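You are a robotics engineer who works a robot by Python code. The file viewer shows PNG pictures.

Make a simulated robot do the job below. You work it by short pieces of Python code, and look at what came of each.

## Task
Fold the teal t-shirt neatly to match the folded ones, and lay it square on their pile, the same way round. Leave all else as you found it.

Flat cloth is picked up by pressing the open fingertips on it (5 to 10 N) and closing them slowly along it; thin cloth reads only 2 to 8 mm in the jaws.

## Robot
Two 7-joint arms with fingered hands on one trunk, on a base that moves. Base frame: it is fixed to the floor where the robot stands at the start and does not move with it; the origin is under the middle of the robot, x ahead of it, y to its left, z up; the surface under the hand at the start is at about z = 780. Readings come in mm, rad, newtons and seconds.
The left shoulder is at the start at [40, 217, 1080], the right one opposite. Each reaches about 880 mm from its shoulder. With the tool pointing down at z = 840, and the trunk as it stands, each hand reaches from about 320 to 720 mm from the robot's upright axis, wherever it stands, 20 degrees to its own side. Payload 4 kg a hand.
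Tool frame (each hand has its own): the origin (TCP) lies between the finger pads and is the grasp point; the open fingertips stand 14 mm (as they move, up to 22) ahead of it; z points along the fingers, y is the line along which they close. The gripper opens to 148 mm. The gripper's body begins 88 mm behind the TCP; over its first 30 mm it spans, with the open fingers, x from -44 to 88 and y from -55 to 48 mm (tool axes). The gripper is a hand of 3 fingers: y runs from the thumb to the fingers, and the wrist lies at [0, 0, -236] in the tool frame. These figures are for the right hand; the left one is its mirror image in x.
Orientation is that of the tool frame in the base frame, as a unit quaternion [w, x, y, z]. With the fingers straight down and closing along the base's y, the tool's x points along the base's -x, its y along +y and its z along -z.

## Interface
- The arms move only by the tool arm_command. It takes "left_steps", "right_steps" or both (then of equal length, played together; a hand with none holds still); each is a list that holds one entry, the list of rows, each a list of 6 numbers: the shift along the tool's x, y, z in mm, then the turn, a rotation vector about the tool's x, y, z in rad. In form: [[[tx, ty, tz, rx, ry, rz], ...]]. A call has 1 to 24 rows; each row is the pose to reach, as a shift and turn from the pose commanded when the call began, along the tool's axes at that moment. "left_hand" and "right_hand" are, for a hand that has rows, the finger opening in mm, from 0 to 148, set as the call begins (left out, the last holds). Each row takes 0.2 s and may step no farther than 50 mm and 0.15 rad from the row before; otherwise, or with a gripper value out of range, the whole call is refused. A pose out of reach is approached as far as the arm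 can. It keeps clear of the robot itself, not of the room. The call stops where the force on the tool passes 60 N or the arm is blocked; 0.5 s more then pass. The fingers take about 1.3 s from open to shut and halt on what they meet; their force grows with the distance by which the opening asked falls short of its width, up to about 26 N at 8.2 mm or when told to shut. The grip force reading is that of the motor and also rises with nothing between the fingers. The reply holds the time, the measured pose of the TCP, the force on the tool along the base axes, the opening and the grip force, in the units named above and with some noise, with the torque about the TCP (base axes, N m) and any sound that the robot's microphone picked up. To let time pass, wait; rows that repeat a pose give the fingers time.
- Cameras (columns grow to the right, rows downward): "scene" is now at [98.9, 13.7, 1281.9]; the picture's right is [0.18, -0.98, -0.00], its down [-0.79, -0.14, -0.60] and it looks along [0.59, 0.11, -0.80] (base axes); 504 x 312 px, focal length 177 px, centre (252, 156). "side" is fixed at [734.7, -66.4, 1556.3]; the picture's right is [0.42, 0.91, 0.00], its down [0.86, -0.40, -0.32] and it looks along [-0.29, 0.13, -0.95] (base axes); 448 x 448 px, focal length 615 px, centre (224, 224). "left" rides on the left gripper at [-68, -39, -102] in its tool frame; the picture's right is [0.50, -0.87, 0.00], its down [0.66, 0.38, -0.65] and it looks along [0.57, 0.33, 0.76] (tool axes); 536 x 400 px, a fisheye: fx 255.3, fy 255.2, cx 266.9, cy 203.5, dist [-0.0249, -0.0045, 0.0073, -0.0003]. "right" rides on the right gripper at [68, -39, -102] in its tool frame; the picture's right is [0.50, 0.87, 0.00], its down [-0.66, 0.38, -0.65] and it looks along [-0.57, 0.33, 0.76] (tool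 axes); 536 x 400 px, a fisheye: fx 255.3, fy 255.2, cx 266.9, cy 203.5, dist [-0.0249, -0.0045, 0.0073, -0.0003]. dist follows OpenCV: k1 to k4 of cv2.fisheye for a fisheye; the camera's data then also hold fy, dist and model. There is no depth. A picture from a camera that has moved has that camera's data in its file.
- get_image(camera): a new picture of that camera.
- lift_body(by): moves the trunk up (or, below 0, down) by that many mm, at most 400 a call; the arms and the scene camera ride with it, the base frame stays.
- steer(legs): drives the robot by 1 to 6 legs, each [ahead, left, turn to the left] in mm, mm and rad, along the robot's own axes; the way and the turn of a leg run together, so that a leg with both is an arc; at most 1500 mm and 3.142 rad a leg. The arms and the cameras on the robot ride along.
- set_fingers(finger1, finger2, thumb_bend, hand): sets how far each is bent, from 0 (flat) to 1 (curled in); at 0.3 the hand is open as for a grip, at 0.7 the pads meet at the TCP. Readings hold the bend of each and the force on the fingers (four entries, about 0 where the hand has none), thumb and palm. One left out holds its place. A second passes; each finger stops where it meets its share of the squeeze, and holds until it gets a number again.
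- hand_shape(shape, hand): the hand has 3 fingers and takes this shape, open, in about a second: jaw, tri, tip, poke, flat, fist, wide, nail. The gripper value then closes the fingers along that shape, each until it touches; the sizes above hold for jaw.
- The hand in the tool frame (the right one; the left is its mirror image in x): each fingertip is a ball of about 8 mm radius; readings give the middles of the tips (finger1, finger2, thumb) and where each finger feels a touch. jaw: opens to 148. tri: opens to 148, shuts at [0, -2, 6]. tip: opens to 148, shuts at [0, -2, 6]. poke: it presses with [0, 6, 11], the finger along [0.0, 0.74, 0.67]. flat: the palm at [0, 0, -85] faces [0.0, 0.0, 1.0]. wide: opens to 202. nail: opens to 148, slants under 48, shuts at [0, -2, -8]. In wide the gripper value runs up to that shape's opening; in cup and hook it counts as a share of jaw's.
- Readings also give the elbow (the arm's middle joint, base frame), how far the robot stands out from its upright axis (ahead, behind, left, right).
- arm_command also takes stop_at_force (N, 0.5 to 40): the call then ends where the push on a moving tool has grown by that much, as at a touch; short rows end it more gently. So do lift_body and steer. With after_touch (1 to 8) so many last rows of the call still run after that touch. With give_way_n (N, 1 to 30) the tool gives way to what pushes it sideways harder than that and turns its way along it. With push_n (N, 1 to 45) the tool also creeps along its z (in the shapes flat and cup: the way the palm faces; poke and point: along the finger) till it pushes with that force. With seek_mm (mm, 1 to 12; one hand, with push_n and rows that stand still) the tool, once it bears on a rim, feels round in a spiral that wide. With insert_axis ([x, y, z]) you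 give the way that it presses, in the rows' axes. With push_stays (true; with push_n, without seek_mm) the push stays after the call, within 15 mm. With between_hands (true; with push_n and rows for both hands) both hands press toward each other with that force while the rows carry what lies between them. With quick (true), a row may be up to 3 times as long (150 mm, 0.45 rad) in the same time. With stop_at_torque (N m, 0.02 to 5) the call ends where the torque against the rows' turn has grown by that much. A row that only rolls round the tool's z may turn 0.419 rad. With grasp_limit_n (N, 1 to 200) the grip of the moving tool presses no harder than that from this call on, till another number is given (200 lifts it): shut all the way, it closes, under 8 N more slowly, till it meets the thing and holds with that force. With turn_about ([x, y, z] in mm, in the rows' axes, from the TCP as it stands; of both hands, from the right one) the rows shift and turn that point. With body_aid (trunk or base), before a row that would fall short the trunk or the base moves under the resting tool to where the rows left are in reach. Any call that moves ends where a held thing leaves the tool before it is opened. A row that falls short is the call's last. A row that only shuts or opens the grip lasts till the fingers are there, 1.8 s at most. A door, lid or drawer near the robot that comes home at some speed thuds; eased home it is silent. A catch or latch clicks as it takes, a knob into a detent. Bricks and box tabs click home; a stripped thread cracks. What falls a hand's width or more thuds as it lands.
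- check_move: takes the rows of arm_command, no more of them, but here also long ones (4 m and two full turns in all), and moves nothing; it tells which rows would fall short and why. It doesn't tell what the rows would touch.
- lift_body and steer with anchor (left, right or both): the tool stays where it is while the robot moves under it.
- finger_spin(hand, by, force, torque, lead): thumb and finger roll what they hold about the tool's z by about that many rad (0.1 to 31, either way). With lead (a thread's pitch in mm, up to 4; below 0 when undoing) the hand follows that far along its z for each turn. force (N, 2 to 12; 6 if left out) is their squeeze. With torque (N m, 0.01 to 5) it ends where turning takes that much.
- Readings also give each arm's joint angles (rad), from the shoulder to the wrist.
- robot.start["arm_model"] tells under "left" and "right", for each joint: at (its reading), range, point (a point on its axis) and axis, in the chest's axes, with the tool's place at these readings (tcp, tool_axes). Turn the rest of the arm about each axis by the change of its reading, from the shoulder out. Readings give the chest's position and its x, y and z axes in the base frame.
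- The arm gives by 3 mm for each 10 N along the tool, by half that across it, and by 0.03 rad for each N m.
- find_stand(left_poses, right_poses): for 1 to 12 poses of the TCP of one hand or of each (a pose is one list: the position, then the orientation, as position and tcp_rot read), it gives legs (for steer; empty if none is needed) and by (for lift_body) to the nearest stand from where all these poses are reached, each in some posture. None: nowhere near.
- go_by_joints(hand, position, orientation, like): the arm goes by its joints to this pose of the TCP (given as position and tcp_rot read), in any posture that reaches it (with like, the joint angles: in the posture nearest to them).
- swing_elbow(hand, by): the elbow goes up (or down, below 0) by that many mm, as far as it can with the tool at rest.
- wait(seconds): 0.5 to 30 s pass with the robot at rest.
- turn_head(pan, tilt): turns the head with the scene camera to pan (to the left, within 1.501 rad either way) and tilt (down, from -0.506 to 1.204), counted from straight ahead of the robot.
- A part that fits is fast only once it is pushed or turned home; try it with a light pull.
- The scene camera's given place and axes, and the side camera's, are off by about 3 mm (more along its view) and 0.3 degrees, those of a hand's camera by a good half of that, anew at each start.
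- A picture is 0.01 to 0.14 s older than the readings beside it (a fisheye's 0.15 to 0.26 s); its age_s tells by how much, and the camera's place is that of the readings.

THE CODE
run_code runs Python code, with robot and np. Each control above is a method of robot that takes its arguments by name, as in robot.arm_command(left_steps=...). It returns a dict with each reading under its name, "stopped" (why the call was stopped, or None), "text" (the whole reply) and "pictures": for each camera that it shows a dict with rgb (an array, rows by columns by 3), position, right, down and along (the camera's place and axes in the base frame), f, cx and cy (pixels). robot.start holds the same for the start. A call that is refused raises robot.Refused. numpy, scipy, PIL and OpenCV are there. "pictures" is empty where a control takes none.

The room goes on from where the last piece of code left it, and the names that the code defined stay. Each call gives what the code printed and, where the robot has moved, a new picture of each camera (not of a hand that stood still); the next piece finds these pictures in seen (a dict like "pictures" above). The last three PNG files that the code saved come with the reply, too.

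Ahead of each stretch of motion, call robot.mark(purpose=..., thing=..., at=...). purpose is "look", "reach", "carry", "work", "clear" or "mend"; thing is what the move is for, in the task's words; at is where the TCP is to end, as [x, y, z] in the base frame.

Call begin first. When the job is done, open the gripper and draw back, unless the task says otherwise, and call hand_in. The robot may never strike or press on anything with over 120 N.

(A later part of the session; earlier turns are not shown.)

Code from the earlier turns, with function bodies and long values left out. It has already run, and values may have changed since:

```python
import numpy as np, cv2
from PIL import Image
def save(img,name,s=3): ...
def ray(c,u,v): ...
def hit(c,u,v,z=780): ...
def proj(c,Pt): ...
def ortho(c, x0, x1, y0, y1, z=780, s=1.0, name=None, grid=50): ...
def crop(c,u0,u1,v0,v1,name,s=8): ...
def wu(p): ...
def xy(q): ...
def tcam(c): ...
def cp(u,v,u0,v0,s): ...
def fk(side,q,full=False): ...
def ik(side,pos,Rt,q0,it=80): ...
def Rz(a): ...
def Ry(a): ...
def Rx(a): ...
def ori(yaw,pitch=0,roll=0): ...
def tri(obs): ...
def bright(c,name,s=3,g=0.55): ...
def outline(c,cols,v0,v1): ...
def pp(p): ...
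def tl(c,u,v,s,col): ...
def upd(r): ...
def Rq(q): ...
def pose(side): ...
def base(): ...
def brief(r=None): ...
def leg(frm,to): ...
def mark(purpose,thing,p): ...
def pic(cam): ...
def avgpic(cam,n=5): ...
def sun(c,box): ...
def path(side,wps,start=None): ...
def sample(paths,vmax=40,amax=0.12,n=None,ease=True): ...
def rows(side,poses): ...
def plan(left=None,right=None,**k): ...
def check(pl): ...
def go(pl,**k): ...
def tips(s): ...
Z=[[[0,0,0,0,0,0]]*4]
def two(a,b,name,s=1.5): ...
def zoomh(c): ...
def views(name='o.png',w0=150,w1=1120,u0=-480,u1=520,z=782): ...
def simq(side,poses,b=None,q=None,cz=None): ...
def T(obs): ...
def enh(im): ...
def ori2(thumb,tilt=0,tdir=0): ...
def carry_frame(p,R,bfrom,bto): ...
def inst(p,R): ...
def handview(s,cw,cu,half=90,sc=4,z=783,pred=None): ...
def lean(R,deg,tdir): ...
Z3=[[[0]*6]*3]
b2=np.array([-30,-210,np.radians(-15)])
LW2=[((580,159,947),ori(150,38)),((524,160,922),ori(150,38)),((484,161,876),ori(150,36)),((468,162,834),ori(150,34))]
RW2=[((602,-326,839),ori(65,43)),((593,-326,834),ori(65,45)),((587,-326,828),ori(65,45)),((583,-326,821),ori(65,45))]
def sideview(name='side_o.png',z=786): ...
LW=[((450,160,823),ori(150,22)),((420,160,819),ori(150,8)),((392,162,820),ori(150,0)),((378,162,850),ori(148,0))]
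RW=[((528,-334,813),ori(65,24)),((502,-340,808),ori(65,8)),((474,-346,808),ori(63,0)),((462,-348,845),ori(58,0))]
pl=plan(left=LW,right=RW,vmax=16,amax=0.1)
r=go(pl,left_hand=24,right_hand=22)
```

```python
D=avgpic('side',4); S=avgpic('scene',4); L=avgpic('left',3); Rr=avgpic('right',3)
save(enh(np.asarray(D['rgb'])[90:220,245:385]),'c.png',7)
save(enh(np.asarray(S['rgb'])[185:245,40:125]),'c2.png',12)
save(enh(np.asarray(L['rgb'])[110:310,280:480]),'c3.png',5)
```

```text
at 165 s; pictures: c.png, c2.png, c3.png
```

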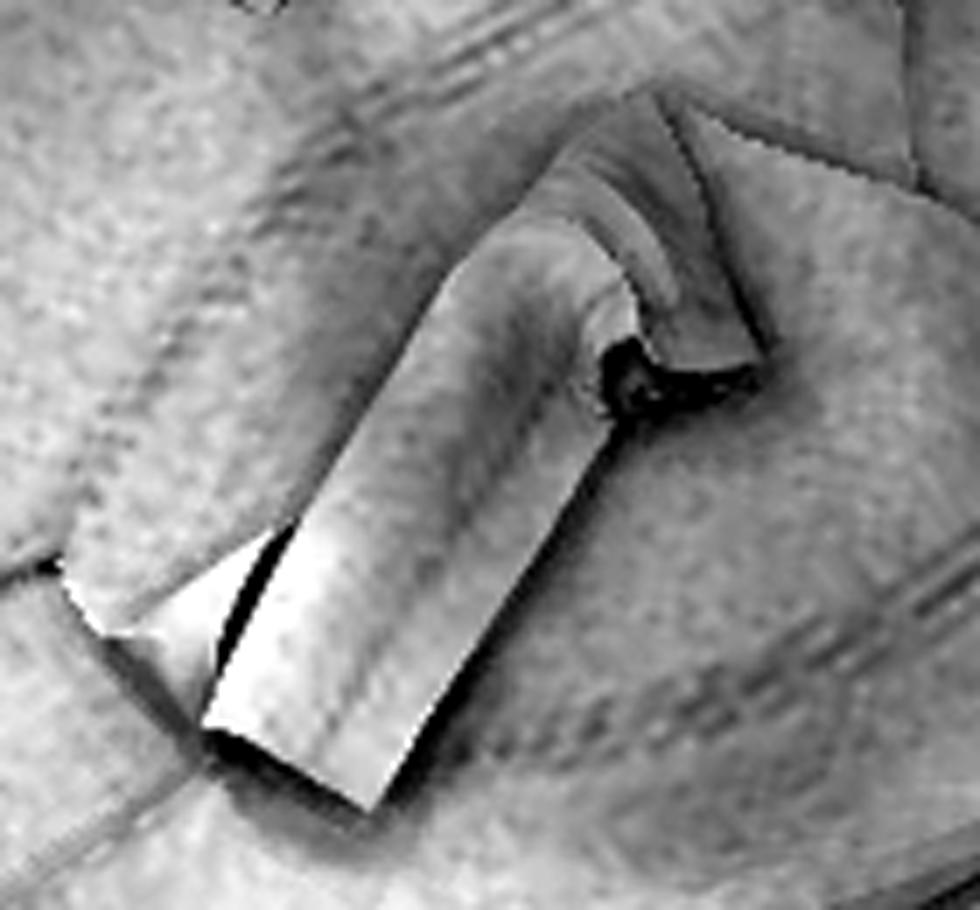

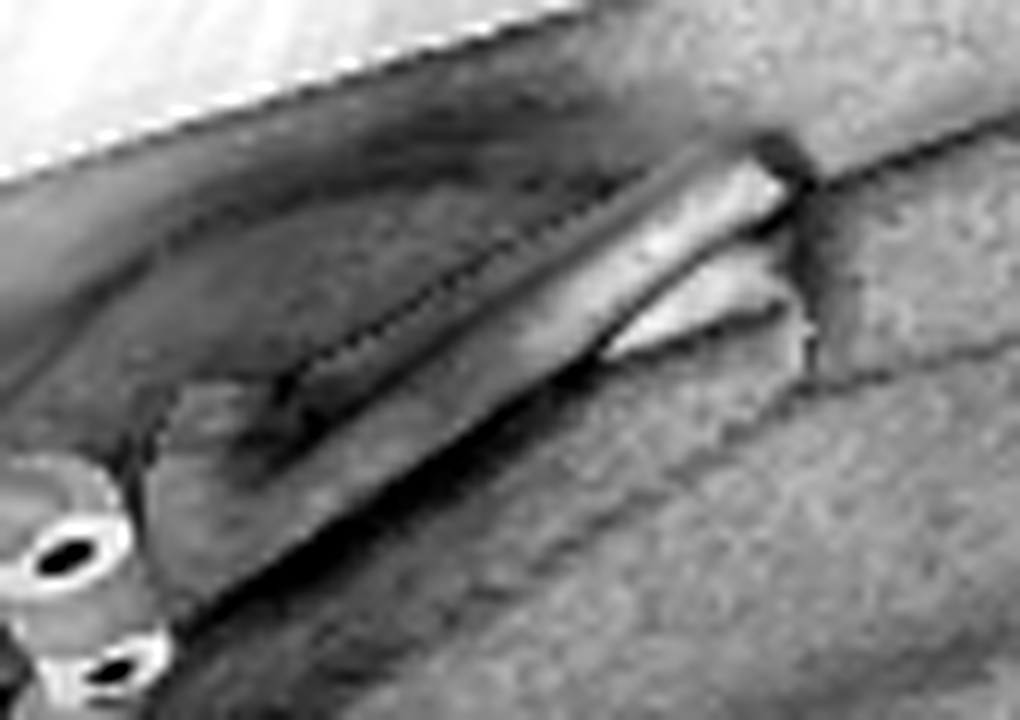

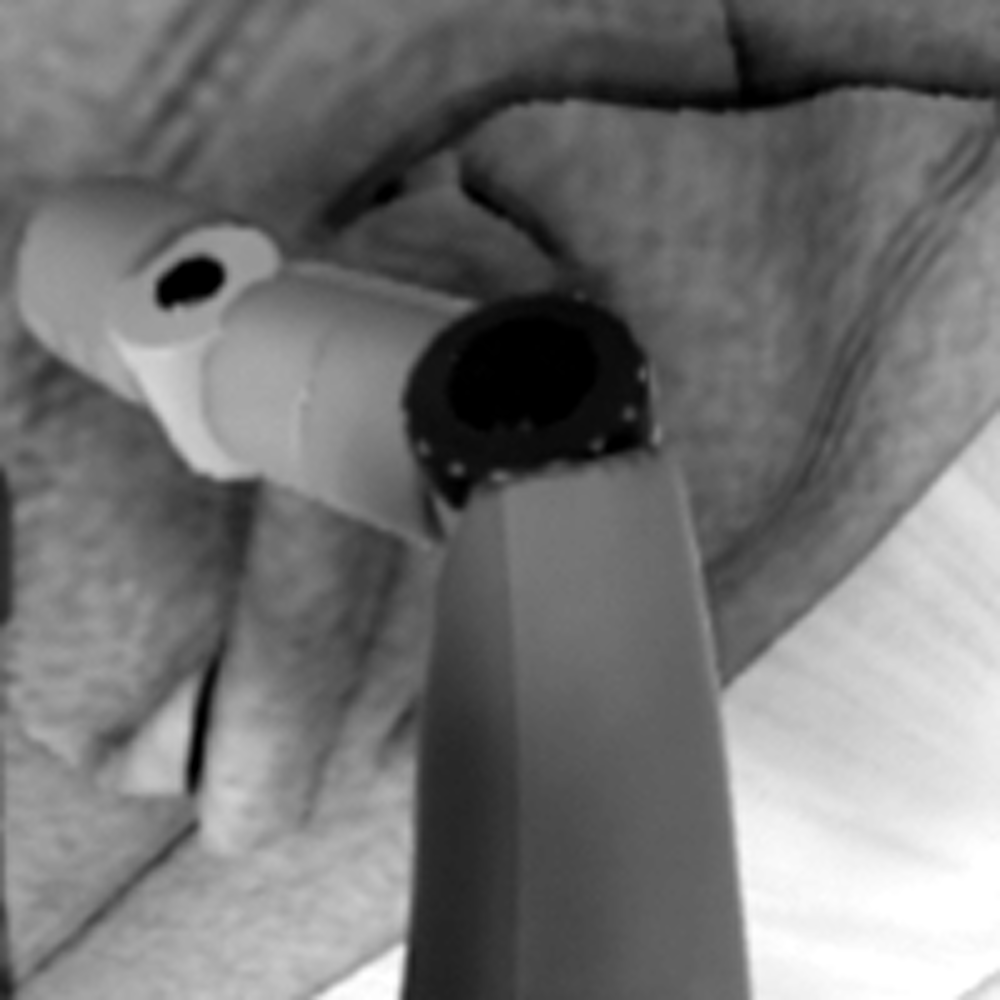

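```python
def T2(obs):
    X,res=tri(obs); return wu(X).round(0),np.round(np.array(res,float),1).tolist()
dd=lambda u,v:(D,*cp(u,v,245,90,7)); ss=lambda u,v:(S,*cp(u,v,40,185,12)); ll=lambda u,v:(L,*cp(u,v,280,110,5))
print('near armpit',T2([dd(62,568),ss(805,385)]))
print('cuff corner',T2([dd(370,810),ss(735,125)]))
print('crease end',T2([dd(205,722),ss(785,190)]))
print('crease mid',T2([dd(295,520),ss(600,358)]))
print('tip',T2([dd(762,362),ss(190,385)]))
print('notch',T2([dd(615,425),ss(290,380)]))
print('seam cross',T2([dd(912,187),ll(740,105)]))
print('tip L',T2([dd(762,362),ll(570,280)]))
print('crease top L',T2([dd(660,95),ll(455,150)]))
```

```text
near armpit (array([458.,  52., 791.]), [[0.2, -0.3], [0.2, -0.1]])
cuff corner (array([535.,  69., 807.]), [[-0.0, -0.0], [0.0, 0.0]])
crease end (array([505.,  52., 810.]), [[0.1, -0.2], [0.1, -0.0]])
crease mid (array([477.,  92., 802.]), [[0.2, -0.3], [0.2, -0.1]])
tip (array([502., 179., 810.]), [[-1.6, 2.2], [-1.9, 0.5]])
notch (array([495., 153., 808.]), [[0.5, -0.7], [0.6, -0.2]])
seam cross (array([480., 235., 795.]), [[-1.9, 0.6], [2.9, -1.0]])
tip L (array([490., 192., 781.]), [[-3.3, 0.4], [4.7, -1.3]])
crease top L (array([439., 202., 802.]), [[-1.7, 0.1], [3.0, -0.9]])
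at 165 s; pictures: none, as the robot has not moved
```

```python
mark('work','teal t-shirt (smooth the turned-back cuff)',[455,100,845])
n_=np.array([-0.9,-0.43,0]); p0=np.array([540,141,811.])
LW=[((480,150,852),ori(125)),(p0+[0,0,26],ori(115)),(p0,ori(115))]
pl=plan(left=LW,vmax=32); go(pl,left_hand=60)
L1=pic('left')
LW=[(p0+n_*22+[0,0,1],ori(115)),(p0+n_*48+[0,0,6],ori(115)),(p0+n_*88+[0,0,5],ori(115)),(p0+n_*105+[0,0,35],ori(115))]
pl=plan(left=LW,vmax=16); go(pl)
D=sideview(); save(zoomh(L1),'g.png',2.5)
```

```text
t 167.1 stopped None base [ -27.566 -214.839   -0.264] chest z 1082.2
  left [538.2 142.  812.1] zax [-0. -0. -1.] F [-0.7, -0.1, 0.4] w 59.3 g 0.1 ff [0.0, 0.0, 0.0, 0.0, 0.1, 0.1] q [ 1.34  1.25 -1.37  1.61 -2.24  1.88  0.44]
  right [ 463.4 -347.8  842.1] zax [ 0.  0. -1.] F [-0.3, 0.5, 0.2] w 23.4 g 0.1 ff [0.1, 0.0, 0.0, 0.0, 0.0, 0.1] q [ 1.72  0.2  -1.81  1.53 -1.91  1.64  1.1 ]
  >> ["left joints allow a turn about the tool's z of: [3.491, -2.967]"]
t 169.8 stopped None base [ -27.566 -214.839   -0.264] chest z 1082.2
  left [446.4  95.4 845.6] zax [ 0.  0. -1.] F [0.2, -0.3, 0.2] w 59.3 g 0.1 ff [0.1, 0.0, 0.1, 0.0, 0.1, 0.0] q [ 1.35  1.37 -1.31  2.06 -2.26  2.    0.72]
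  right [ 463.4 -347.6  842. ] zax [ 0.  0. -1.] F [0.6, 0.0, -0.3] w 23.4 g 0.1 ff [0.0, 0.1, 0.1, 0.0, 0.0, 0.0] q [ 1.72  0.2  -1.81  1.52 -1.91  1.64  1.1 ]
  >> ["left joints allow a turn about the tool's z of: [3.84, -2.793]"]
at 170 s; pictures: scene, left, side, side_o.png, g.png
```

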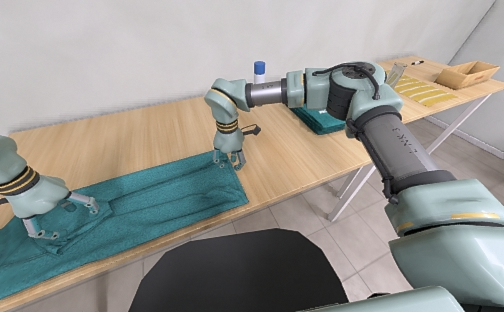

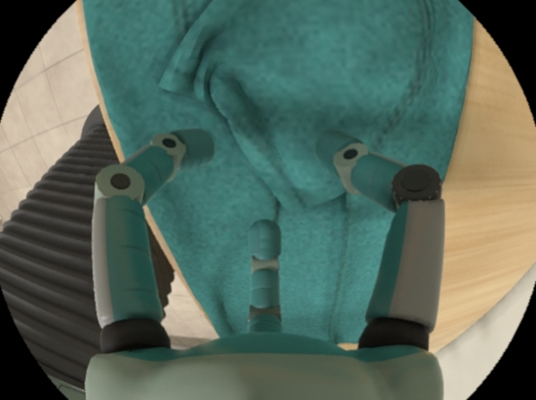

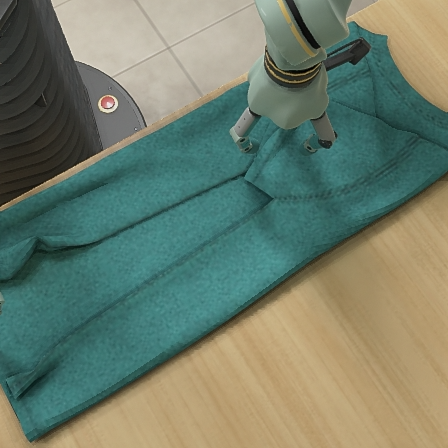

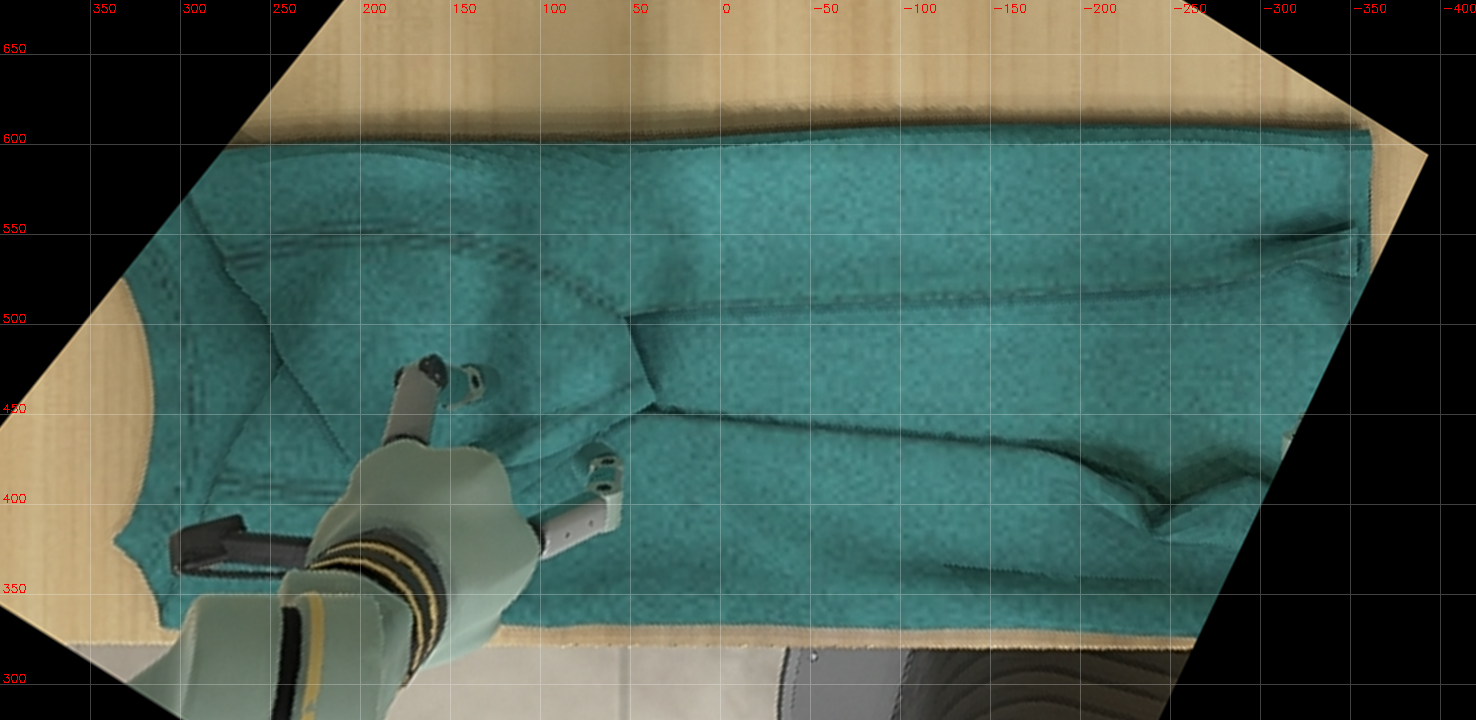

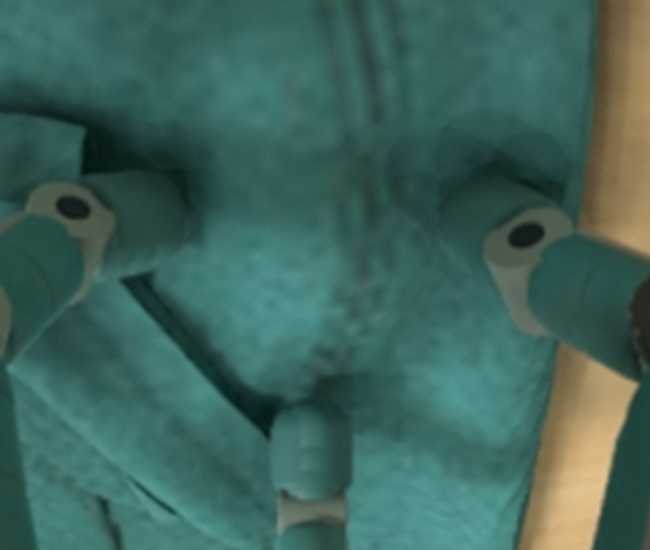

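```python
def segd(a,b,c,d):
    t=np.linspace(0,1,12)[:,None]; A=a+(b-a)*t;B=c+(d-c)*t; return np.linalg.norm(A[:,None]-B[None],axis=2).min()
def links(side,q):
    p,R,pts,_=fk(side,q,True); return [(pts[1],pts[3]),(pts[3],pts[5]),(pts[5],p-R[:,2]*70)]
def armgap(ql,qr): return min(segd(*a,*b) for a in links('left',ql) for b in links('right',qr))
def simboth(Ls,Rs,b,ql=None,qr=None,cz=None,every=3,show=True):
    a=simq('left',Ls,b,ql,cz);c=simq('right',Rs,b,qr,cz)
    if show:
        for i in list(range(0,len(a),every))+[len(a)-1]:
            print(i,np.round(Ls[i][0]),'L',a[i][0].round(2),round(a[i][1]),'R',c[i][0].round(2),round(c[i][1]),'gap',round(armgap(a[i][0],c[i][0])))
    return a[-1][0],c[-1][0],max(max(x[1] for x in a),max(x[1] for x in c)),min(armgap(x[0],y[0]) for x,y in zip(a,c))
WL,WR=565,372
def arcpt(a): # a 0..180
    t=np.radians(a); rad=np.interp(a,[0,90,180],[301,285,278]); return -10-rad*np.cos(t),797+np.interp(a,[0,90,180],[290,272,280])*np.sin(t)
def arcposes(w,angs,yaw=0): return [(np.array([w,*arcpt(a)]),ori(yaw,0,-np.interp(a,[0,20,100,180],[0,0,25,32]))) for a in angs]
LW=[((520,-100,880),ori(60)),((WL,-300,850),ori(5)),((WL,-311,797),ori(0))]
RW=[((400,-330,860),ori(30)),((WR,-311,850),ori(3)),((WR,-311,797),ori(0))]
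pl=plan(left=LW,right=RW,vmax=45,amax=0.14); check(pl)
ql,qr,e,g=simboth(pl['left'],pl['right'],base(),every=5)
A1=np.arange(0,91,10)
ql,qr,e,g=simboth(arcposes(WL,A1),arcposes(WR,A1),base(),ql,qr)
for bB in ([-27,200,-15],[-27,260,-15],[0,260,-25]):
    b=np.array([bB[0],bB[1],np.radians(bB[2])]); print(bB)
    q1,q2=ql,qr
    for t in np.linspace(0,1,8): q1,q2,e,g=simboth(arcposes(WL,[90]),arcposes(WR,[90]),base()*(1-t)+b*t,q1,q2,show=False)
    A2=np.arange(90,176,9.4)
    simboth(arcposes(WL,A2),arcposes(WR,A2),b,q1,q2)
```

```text
17 rows: every row is in reach
left fingertips at the last pose, as now bent (base frame): [[631.0, -212.0, 791.0], [565.0, -221.0, 791.0], [606.0, -273.0, 791.0]]
right fingertips at the last pose, as now bent (base frame): [[390.0, -253.0, 793.0], [423.0, -249.0, 793.0], [411.0, -279.0, 793.0]]
0 [451.  86. 849.] L [ 1.36  1.33 -1.32  2.02 -2.26  2.01  0.67] 0 R [ 1.71  0.18 -1.81  1.49 -1.9   1.64  1.11] 0 gap 431
5 [503. -47. 877.] L [ 1.52  0.95 -1.41  1.84 -2.28  2.09  0.18] 0 R [ 1.72  0.23 -1.75  1.7  -1.95  1.69  1.59] 0 gap 302
10 [ 546. -201.  875.] L [ 1.59  0.52 -1.52  1.48 -2.21  2.   -0.39] 0 R [ 1.7   0.23 -1.7   1.82 -2.01  1.74  2.03] 0 gap 202
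15 [ 565. -309.  816.] L [ 1.53  0.2  -1.61  1.09 -2.16  1.83 -0.97] 0 R [ 1.59  0.21 -1.71  1.85 -2.11  1.73  2.4 ] 0 gap 168
16 [ 565. -311.  797.] L [ 1.5   0.19 -1.61  1.07 -2.17  1.8  -0.98] 0 R [ 1.56  0.21 -1.73  1.84 -2.14  1.71  2.42] 0 gap 167
0 [ 565. -311.  797.] L [ 1.5   0.19 -1.61  1.07 -2.17  1.8  -0.98] 0 R [ 1.56  0.21 -1.73  1.84 -2.14  1.71  2.42] 0 gap 167
3 [ 565. -266.  939.] L [ 1.73  0.35 -1.58  1.22 -2.07  1.98 -1.08] 0 R [ 1.83  0.07 -1.59  1.73 -1.94  1.92  2.33] 0 gap 167
6 [ 565. -155. 1038.] L [ 1.88  0.66 -1.51  1.35 -1.96  2.08 -1.26] 0 R [ 2.13 -0.34 -1.63  1.2  -1.82  2.17  2.06] 0 gap 153
9 [ 565.  -10. 1069.] L [ 1.96  0.97 -1.53  1.3  -1.89  2.16 -1.6 ] 0 R [ 2.28 -0.34 -1.61  1.23 -1.55  1.89  2.37] 95 gap 243
9 [ 565.  -10. 1069.] L [ 1.96  0.97 -1.53  1.3  -1.89  2.16 -1.6 ] 0 R [ 2.28 -0.34 -1.61  1.23 -1.55  1.89  2.37] 95 gap 243
[-27, 200, -15]
0 [ 565.  -10. 1069.] L [ 1.87 -0.02 -1.43  0.63 -1.9   1.92 -1.21] 0 R [ 2.26  0.24 -1.85  1.68 -1.88  2.2   1.82] 0 gap 149
3 [ 565.  124. 1039.] L [ 1.74  0.47 -1.32  1.27 -1.88  1.83 -1.02] 0 R [ 2.2  -0.13 -1.8   1.49 -1.87  2.25  1.97] 0 gap 165
6 [565. 224. 950.] L [ 1.54  0.76 -1.28  1.52 -1.85  1.69 -1.06] 0 R [ 1.81 -0.35 -1.57  1.36 -2.54  2.68  1.86] 15 gap 171
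9 [565. 267. 823.] L [ 1.25  0.87 -1.25  1.55 -1.83  1.43 -1.14] 0 R [ 1.4  -0.35 -1.56  1.41 -2.83  2.79  1.82] 65 gap 198
9 [565. 267. 823.] L [ 1.25  0.87 -1.25  1.55 -1.83  1.43 -1.14] 0 R [ 1.4  -0.35 -1.56  1.41 -2.83  2.79  1.82] 65 gap 198
[-27, 260, -15]
0 [ 565.  -10. 1069.] L [ 1.88 -0.18 -1.46  0.44 -1.85  1.86 -1.22] 14 R [ 2.25  0.38 -1.87  1.72 -1.98  2.24  1.71] 0 gap 141
3 [ 565.  124. 1039.] L [ 1.77  0.32 -1.38  1.13 -1.84  1.77 -0.99] 0 R [ 2.17  0.03 -1.79  1.62 -1.96  2.28  1.94] 0 gap 165
6 [565. 224. 950.] L [ 1.57  0.63 -1.33  1.46 -1.85  1.62 -0.96] 0 R [ 1.99 -0.27 -1.8   1.47 -2.02  2.25  2.13] 0 gap 162
9 [565. 267. 823.] L [ 1.3   0.75 -1.32  1.52 -1.85  1.38 -1.02] 0 R [ 1.49 -0.37 -1.68  1.34 -2.83  2.69  1.87] 5 gap 158
9 [565. 267. 823.] L [ 1.3   0.75 -1.32  1.52 -1.85  1.38 -1.02] 0 R [ 1.49 -0.37 -1.68  1.34 -2.83  2.69  1.87] 5 gap 158
[0, 260, -25]
0 [ 565.  -10. 1069.] L [ 1.85  0.14 -1.4   0.89 -1.95  1.88 -0.92] 0 R [ 2.25  0.22 -1.84  1.68 -1.9   2.15  1.7 ] 0 gap 176
3 [ 565.  124. 1039.] L [ 1.73  0.6  -1.29  1.49 -1.93  1.8  -0.76] 0 R [ 2.21 -0.12 -1.76  1.59 -1.88  2.2   1.93] 0 gap 185
6 [565. 224. 950.] L [ 1.5   0.92 -1.24  1.77 -1.9   1.64 -0.77] 0 R [ 1.84 -0.33 -1.57  1.54 -2.41  2.55  1.95] 17 gap 195
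9 [565. 267. 823.] L [ 1.18  1.05 -1.23  1.81 -1.89  1.32 -0.83] 0 R [ 1.38 -0.33 -1.56  1.6  -2.83  2.83  1.76] 75 gap 220
9 [565. 267. 823.] L [ 1.18  1.05 -1.23  1.81 -1.89  1.32 -0.83] 0 R [ 1.38 -0.33 -1.56  1.6  -2.83  2.83  1.76] 75 gap 220
at 170 s; pictures: scene, side
```

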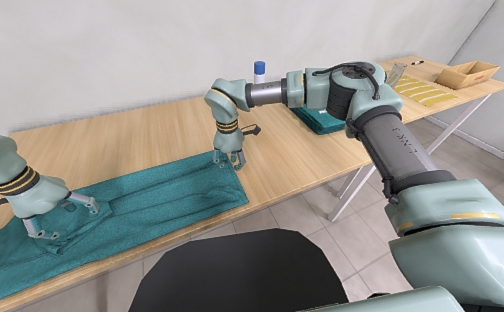

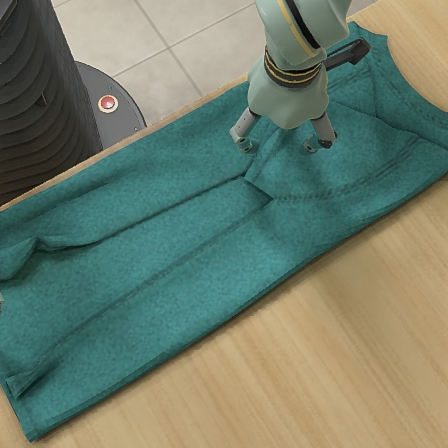

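```python
WL,WR=573,365
mark('reach','teal t-shirt (hem)',[WL,-309,800])
LW=[((520,-100,880),ori(60)),((WL-4,-290,858),ori(8)),((WL,-309,830),ori(0))]
RW=[((410,-335,862),ori(32)),((WR+3,-312,852),ori(6)),((WR,-309,830),ori(0))]
pl=plan(left=LW,right=RW,vmax=45,amax=0.14); r=go(pl,left_hand=6,right_hand=6)
for h in ('left','right'):
    r=upd(robot.set_fingers(finger1=0.68,finger2=0.68,thumb_bend=0.48,hand=h))
print(tips('left').round(0),tips('right').round(0))
Image.fromarray(np.hstack([handview('left',565,-320,z=788),handview('right',380,-320,z=788)])).save('g.png')
```

```text
t 174.6 stopped None base [ -27.566 -214.839   -0.264] chest z 1082.7
  left [ 573.1 -309.6  830.5] zax [ 0.  0. -1.] F [0.4, -1.6, 0.8] w 6.1 g 0.1 ff [0.0, 0.1, 0.0, 0.0, 0.0, 0.1] q [ 1.58  0.2  -1.63  1.1  -2.12  1.84 -0.99]
  right [ 365.4 -308.   831.5] zax [-0. -0. -1.] F [0.9, 0.2, 0.2] w 6.6 g 0.1 ff [0.1, 0.0, 0.0, 0.0, 0.1, 0.0] q [ 1.63  0.23 -1.68  1.92 -2.1   1.77  2.45]
  >> ["left joints allow a turn about the tool's z of: [2.094, -4.363]", "right joints allow a turn about the tool's z of: [1.047, -5.585]"]
[[ 583. -303.  824.]
 [ 562. -304.  824.]
 [ 573. -358.  824.]] [[ 358. -303.  826.]
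 [ 375. -302.  826.]
 [ 366. -354.  825.]]
at 178 s; pictures: scene, right, left, side, g.png
```

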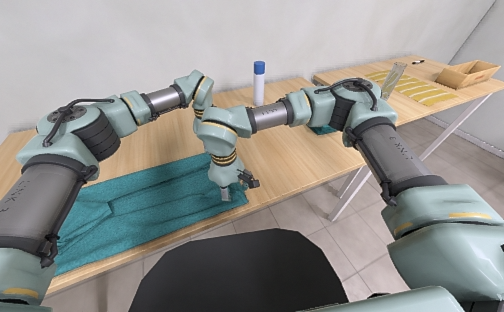

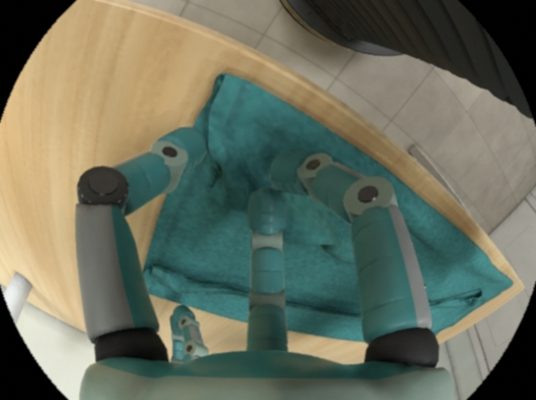

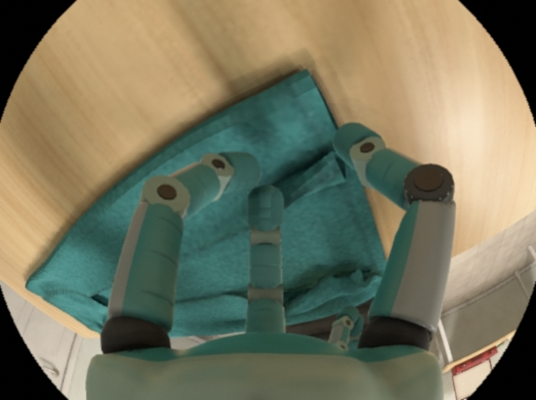

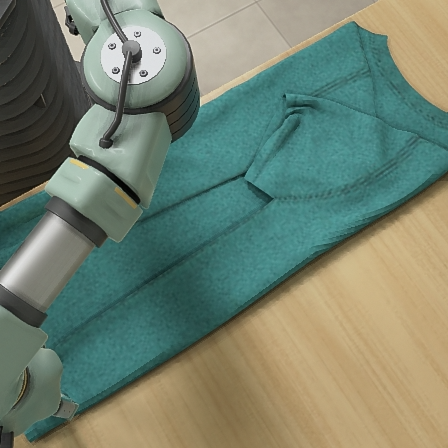

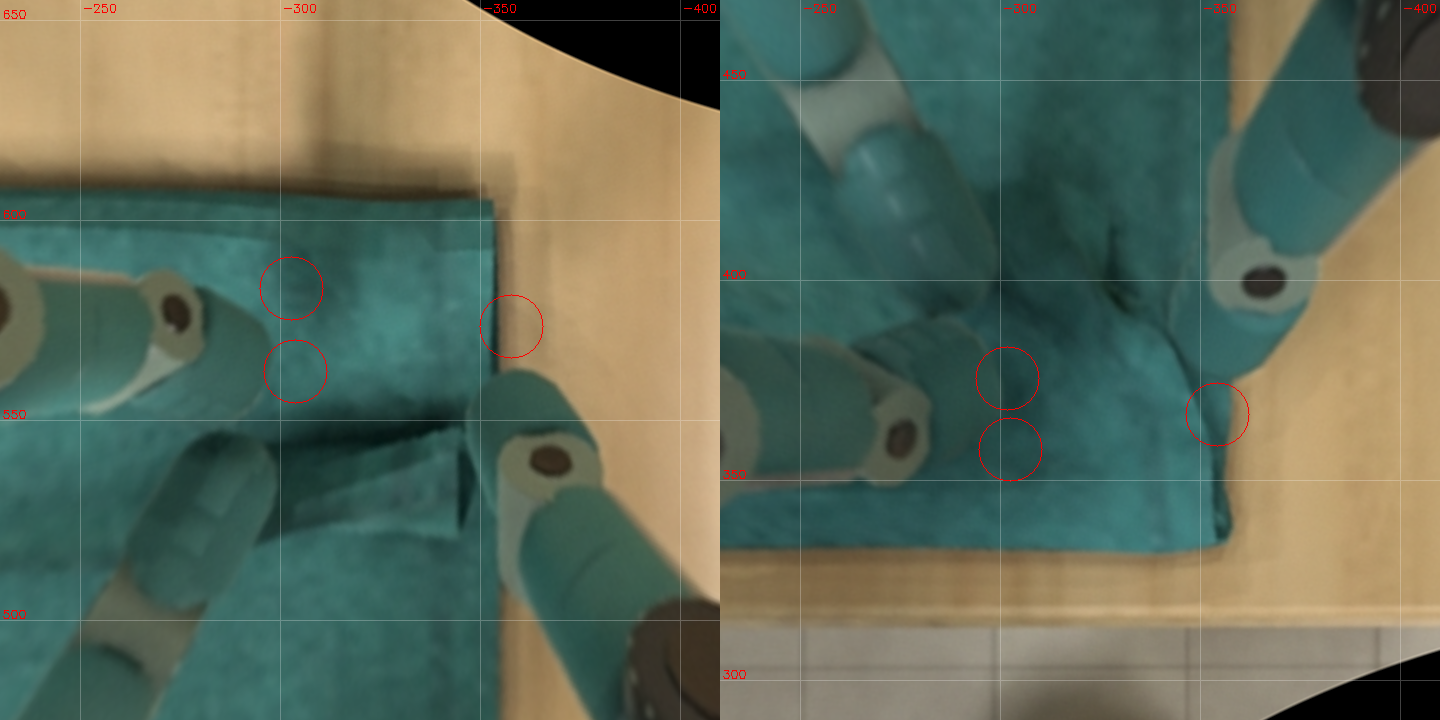

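```python
pl=plan(left=[((573,-302,815),ori(0)),((573,-301,802),ori(0))],right=[((362,-302,815),ori(0)),((362,-301,802),ori(0))],n=4,ease=False); go(pl)
r=upd(robot.arm_command(left_steps=Z,right_steps=Z,push_n=6)); brief(); print(tips('left').round(1),tips('right').round(1))
ims=[[zoomh(pic('left'))],[zoomh(pic('right'))]]
for b in (0.58,0.66):
    for i,h in enumerate(('left','right')):
        r=upd(robot.set_fingers(thumb_bend=b,hand=h)); ims[i].append(zoomh(pic(h)))
    brief(); print(r['left_fingertips'],r['right_fingertips'])
save(np.vstack([np.hstack(x) for x in ims]),'g.png',2)
```

```text
t 179.4 stopped None base [ -27.566 -214.839   -0.264] chest z 1082.7
  left [ 574.1 -300.6  801.5] zax [-0.  0. -1.] F [-0.2, -0.1, 0.5] w 40.3 g 0.0 ff [0.1, 0.0, 0.0, 0.0, 0.1, 0.0] q [ 1.53  0.22 -1.64  1.12 -2.13  1.79 -0.97]
  right [ 362.5 -301.5  802.4] zax [-0. -0. -1.] F [1.1, -0.5, -0.1] w 40.1 g 0.0 ff [0.0, 0.0, 0.0, 0.1, 0.1, 0.0] q [ 1.57  0.21 -1.71  1.92 -2.16  1.74  2.49]
  >> ["left joints allow a turn about the tool's z of: [2.094, -4.189]", "right joints allow a turn about the tool's z of: [1.047, -5.585]"]
t 180.5 stopped None base [ -27.566 -214.839   -0.264] chest z 1082.1
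  left [ 573.3 -299.3  799. ] zax [ 0.   -0.01 -1.  ] F [-0.7, 0.4, 4.5] w 40.4 g 0.1 ff [0.0, 0.0, 0.1, 0.0, 0.0, 0.0] q [ 1.52  0.22 -1.64  1.12 -2.14  1.78 -0.97]
  right [ 362.1 -302.   797.2] zax [-0. -0. -1.] F [-0.7, -0.1, 6.3] w 40.1 g 0.0 ff [0.0, 0.0, 0.0, 0.0, 0.1, 0.0] q [ 1.56  0.21 -1.72  1.91 -2.17  1.73  2.49]
  >> ["left joints allow a turn about the tool's z of: [2.094, -4.189]", "right joints allow a turn about the tool's z of: [1.047, -5.585]"]
[[ 583.6 -293.2  792.9]
 [ 564.3 -294.5  792.2]
 [ 573.5 -348.1  793.5]] [[ 354.1 -296.8  791.9]
 [ 371.7 -295.5  791.7]
 [ 362.4 -350.9  791.5]]
t 182.4 stopped None base [ -27.566 -214.839   -0.264] chest z 1082.0
  left [ 572.7 -301.   798.1] zax [-0.   -0.01 -1.  ] F [0.5, -0.6, 6.6] w 25.9 g 0.1 ff [0.0, 0.0, 0.0, 0.0, 0.1, 0.0] q [ 1.52  0.22 -1.64  1.12 -2.13  1.78 -0.97]
  right [ 361.9 -302.4  797.4] zax [ 0. -0. -1.] F [-0.8, -0.5, 5.4] w 25.1 g 0.0 ff [0.0, 0.0, 0.0, 0.0, 0.0, 0.0] q [ 1.56  0.21 -1.72  1.92 -2.17  1.73  2.49]
[[-9.4, 6.4, 6.5], [8.9, 6.1, 4.9], [-0.9, -33.0, 6.3]] [[7.9, 5.2, 5.3], [-9.7, 6.5, 5.5], [0.2, -34.3, 6.1]]
t 184.6 stopped None base [ -27.566 -214.839   -0.264] chest z 1082.0
  left [ 573.4 -302.5  800.3] zax [-0.   -0.01 -1.  ] F [-0.4, -1.7, 6.7] w 13.3 g 0.1 ff [0.0, 0.0, 0.1, 0.0, 0.1, 0.0] q [ 1.52  0.22 -1.63  1.11 -2.13  1.78 -0.97]
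  right [ 362.9 -302.3  797.4] zax [ 0. -0. -1.] F [0.3, 0.0, 5.6] w 11.7 g 0.1 ff [0.0, 0.0, 0.0, 0.1, 0.0, 0.0] q [ 1.56  0.21 -1.72  1.91 -2.17  1.73  2.49]
[[-10.8, 8.4, 6.3], [8.9, 6.1, 4.9], [-0.8, -18.6, 5.6]] [[9.3, 6.2, 5.2], [-10.4, 7.6, 4.9], [0.0, -19.7, 6.9]]
at 185 s; pictures: scene, right, left, side, g.png
```

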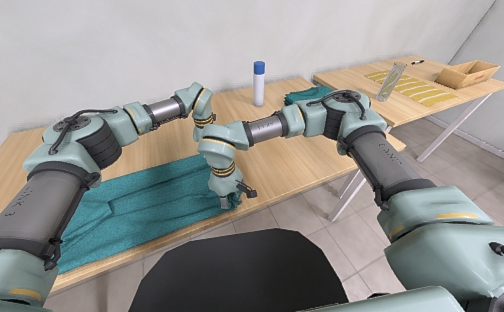

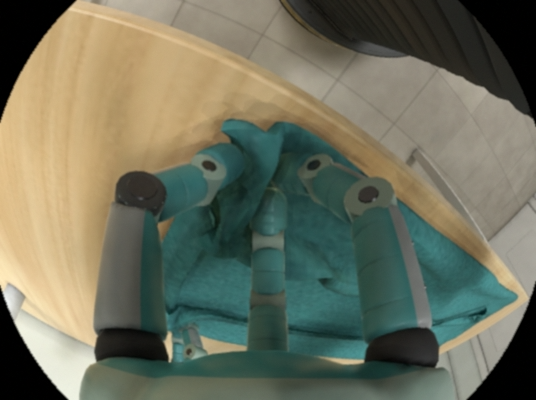

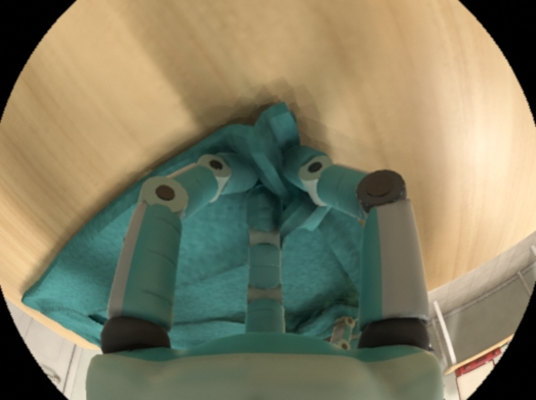

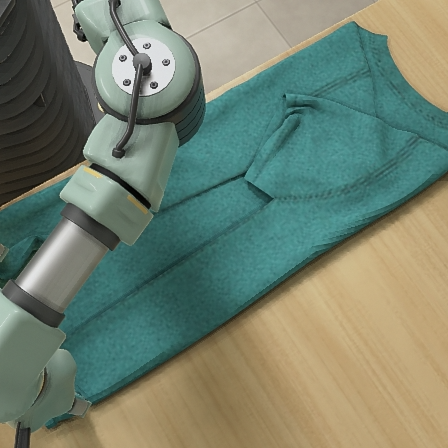

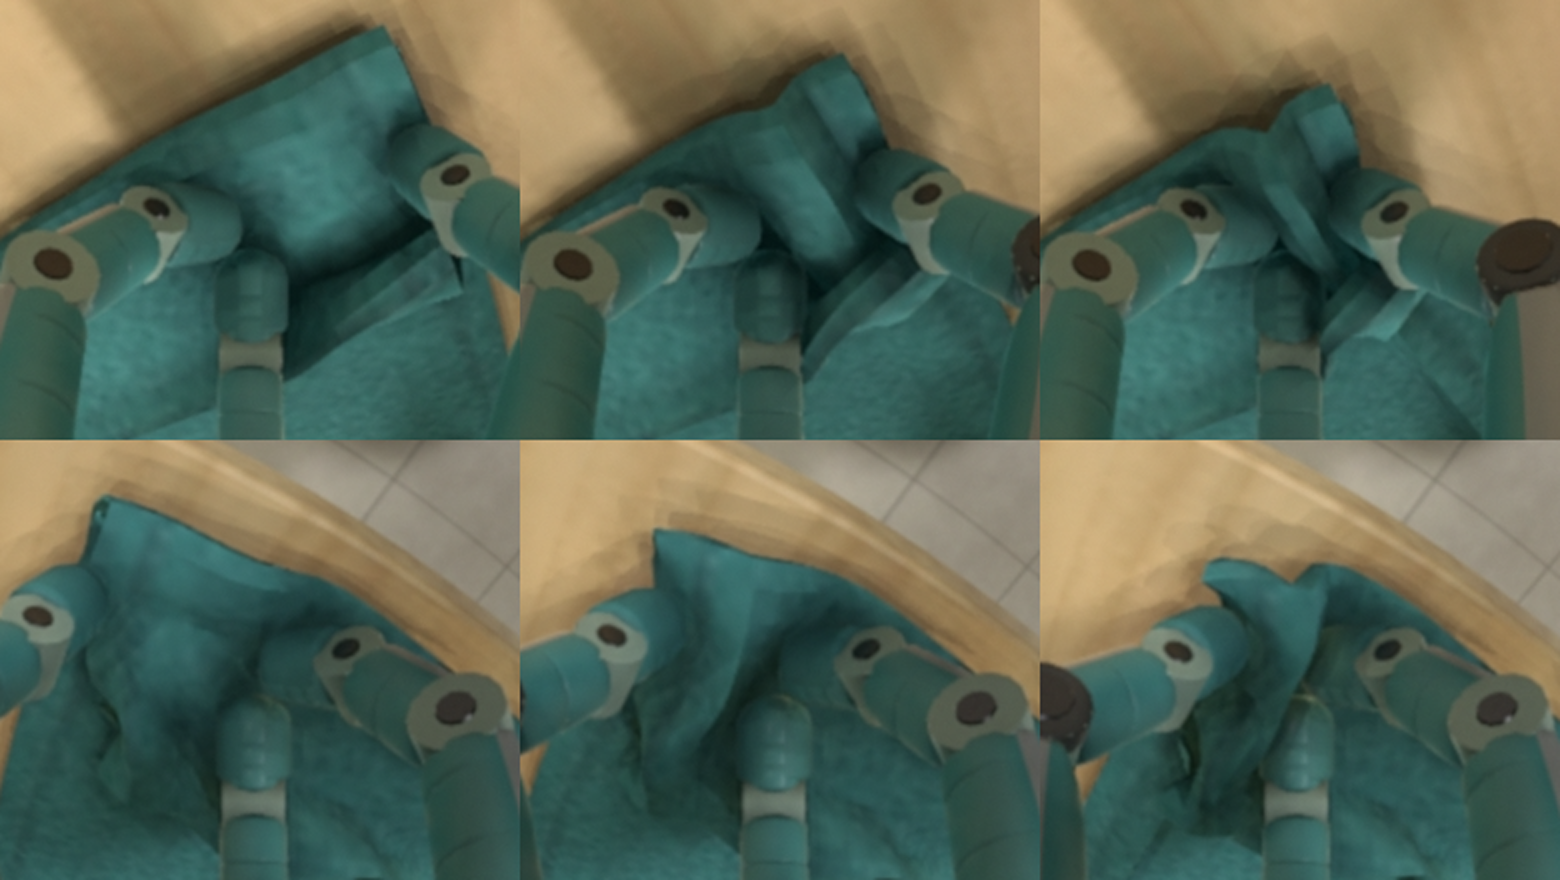

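```python
r=upd(robot.arm_command(left_steps=Z3,right_steps=Z3,left_hand=0,right_hand=0,grasp_limit_n=17)); brief(); print(r['left_fingertips'],r['right_fingertips'])
L1=pic('left');R1=pic('right')
mark('work','teal t-shirt (fold the hem over to the collar)',[362,275,830])
pl=plan(left=[((573,-297,830),ori(0)),((572,-284,870),ori(0,0,-2))],right=[((362,-297,830),ori(0)),((363,-284,870),ori(0,0,-2))],vmax=20); r=go(pl)
L2=pic('left');R2=pic('right')
save(np.vstack([np.hstack([zoomh(L1),zoomh(R1)]),np.hstack([zoomh(L2),zoomh(R2)])]),'g.png',2.4)
```

```text
t 185.9 stopped None base [ -27.566 -214.839   -0.264] chest z 1082.0
  left [ 572.1 -301.9  799.4] zax [-0. -0. -1.] F [-0.4, -1.7, 7.3] w 6.5 g 16.6 ff [0.1, 0.0, 0.0, 0.1, 0.0, 0.1] q [ 1.52  0.22 -1.64  1.12 -2.13  1.78 -0.97]
  right [ 363.  -302.   797.4] zax [ 0.  0. -1.] F [-0.4, -1.1, 7.0] w 6.6 g 16.6 ff [0.0, 0.1, 0.0, 0.0, 0.0, 0.0] q [ 1.56  0.21 -1.71  1.92 -2.17  1.73  2.5 ]
  >> ["left joints allow a turn about the tool's z of: [2.094, -4.189]", "right joints allow a turn about the tool's z of: [1.047, -5.585]"]
[[-6.1, 1.9, 5.8], [3.9, 1.1, 5.7], [-1.1, -17.2, 6.1]] [[3.9, 0.9, 6.0], [-6.5, 1.9, 5.2], [0.1, -16.7, 5.8]]
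t 188.0 stopped None base [ -27.566 -214.839   -0.264] chest z 1082.0
  left [ 573.3 -281.4  865.7] zax [-0.   -0.03 -1.  ] F [0.6, 0.4, 0.1] w 6.4 g 16.7 ff [0.1, 0.0, 0.0, 0.1, 0.0, 0.0] q [ 1.64  0.3  -1.62  1.21 -2.08  1.86 -0.99]
  right [ 363.2 -283.4  867.7] zax [ 0.01 -0.03 -1.  ] F [-0.1, 0.7, -0.7] w 6.0 g 16.3 ff [0.0, 0.0, 0.1, 0.1, 0.0, 0.0] q [ 1.7   0.14 -1.64  1.89 -2.06  1.84  2.47]
  >> ["left joints allow a turn about the tool's z of: [2.094, -4.363]", "right joints allow a turn about the tool's z of: [1.047, -5.585]"]
at 188 s; pictures: scene, right, left, side, g.png
```

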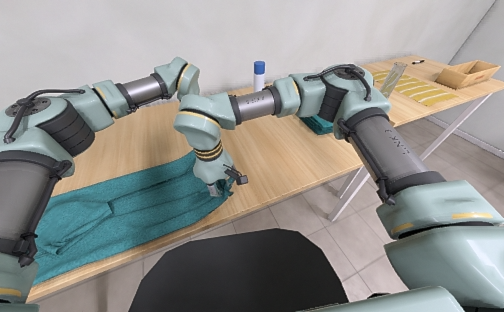

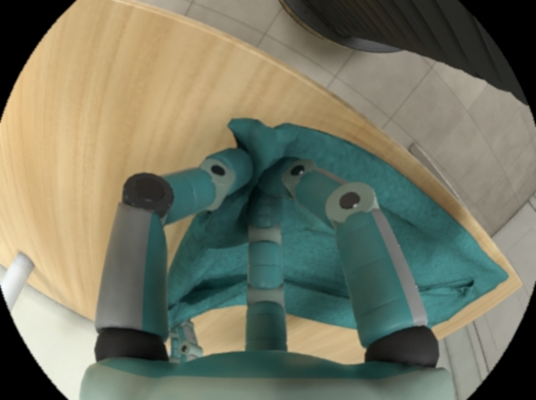

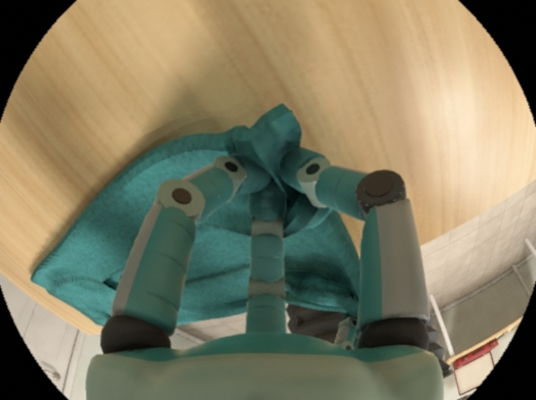

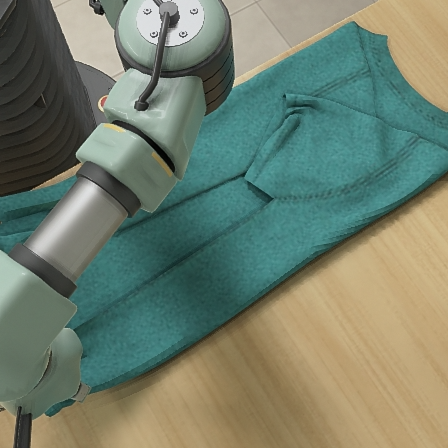

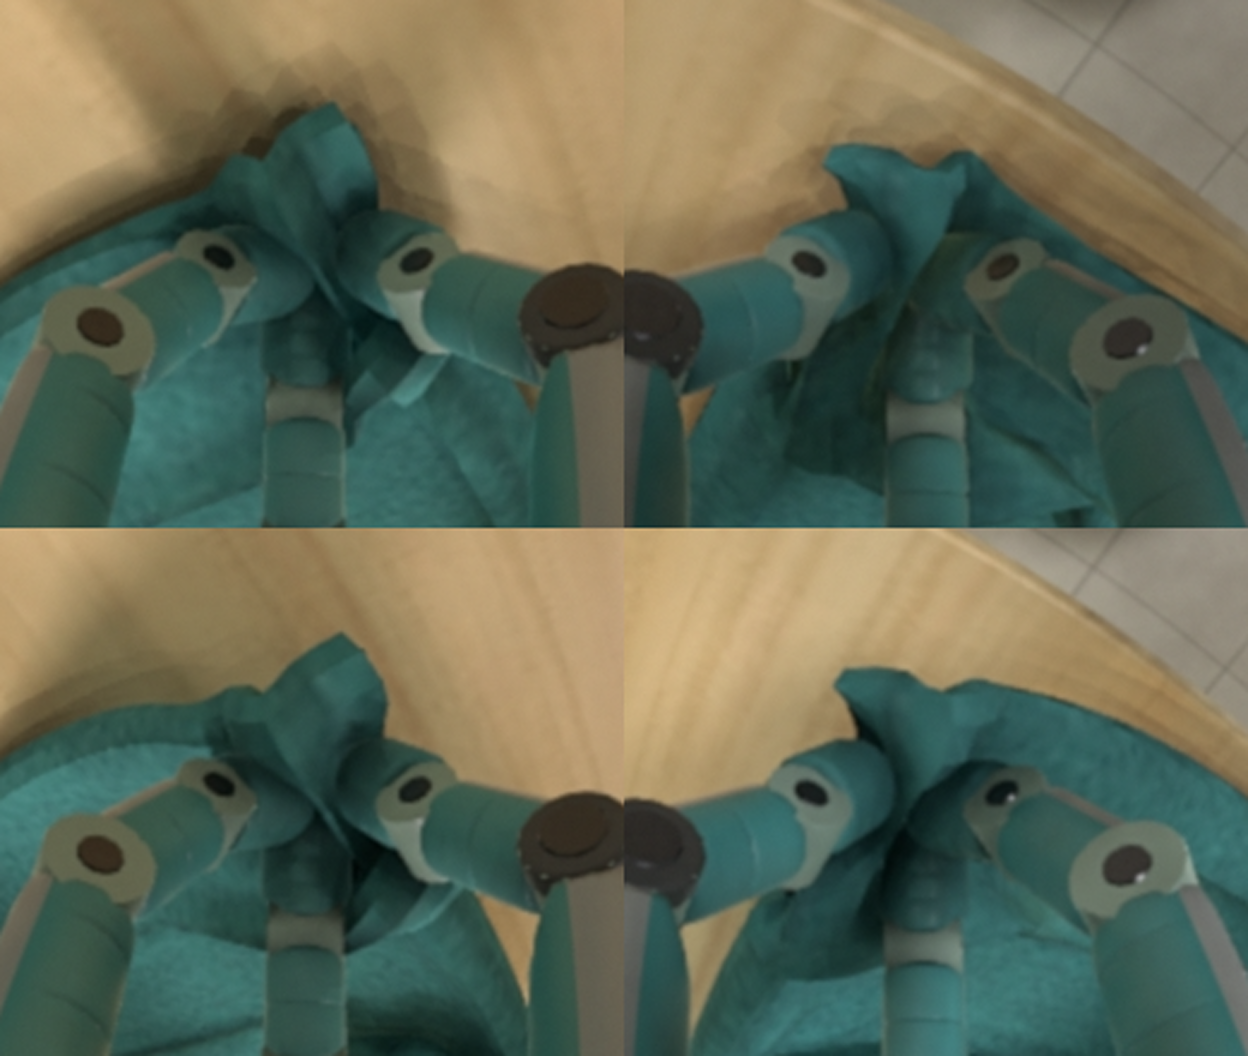

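```python
WL,WR=572,363
def both(seq): return dict(left=[((WL+dw,u,z),ori(0,0,ro)) for u,z,ro,dw in seq],right=[((WR+dw,u,z),ori(0,0,ro)) for u,z,ro,dw in seq])
pl=plan(**both([(-243,952,-5,0),(-178,1020,-8,0)]),vmax=35); check(pl)
r=go(pl)
b0=base()
if not r['stopped']:
    r=upd(robot.steer(legs=[leg(b0,b0+[0,325,0])])); brief()
D=pic('side'); save(D['rgb'],'c.png',2)
```

```text
8 rows: every row is in reach
left fingertips at the last pose, as now bent (base frame): [[595.0, -102.0, 1014.0], [585.0, -105.0, 1014.0], [592.0, -122.0, 1017.0]]
right fingertips at the last pose, as now bent (base frame): [[378.0, -130.0, 1014.0], [388.0, -128.0, 1014.0], [384.0, -148.0, 1016.0]]
t 191.1 stopped None base [ -27.566 -214.839   -0.264] chest z 1080.2
  left [ 569.2 -178.6 1020.8] zax [ 0.   -0.14 -0.99] F [-0.7, 0.1, 0.0] w 6.4 g 16.6 ff [0.0, 0.0, 0.1, 0.0, 0.0, 0.0] q [ 1.9   0.57 -1.57  1.35 -1.96  2.06 -1.19]
  right [ 363.8 -177.3 1020.9] zax [-0.   -0.14 -0.99] F [-0.1, 0.7, -0.4] w 6.0 g 17.1 ff [0.0, 0.0, 0.0, 0.1, 0.1, 0.0] q [ 2.05 -0.19 -1.54  1.46 -1.84  2.1   2.25]
  >> ["left joints allow a turn about the tool's z of: [1.745, -4.538]", "right joints allow a turn about the tool's z of: [1.222, -5.236]"]
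t 193.5 stopped None base [-28.58  111.604  -0.257] chest z 1081.7
  left [ 566.3  145.7 1020.1] zax [ 0.   -0.14 -0.99] F [-0.3, -0.8, -0.6] w 6.4 g 17.0 ff [0.1, 0.1, 0.0, 0.0, 0.1, 0.0] q [ 1.9   0.57 -1.57  1.35 -1.96  2.06 -1.19]
  right [ 362.5  145.3 1020.5] zax [-0.01 -0.14 -0.99] F [0.1, -1.5, 0.5] w 6.0 g 16.6 ff [0.0, 0.0, 0.0, 0.0, 0.0, 0.0] q [ 2.05 -0.19 -1.54  1.46 -1.84  2.1   2.25]
at 194 s; pictures: scene, right, left, side, c.png
```

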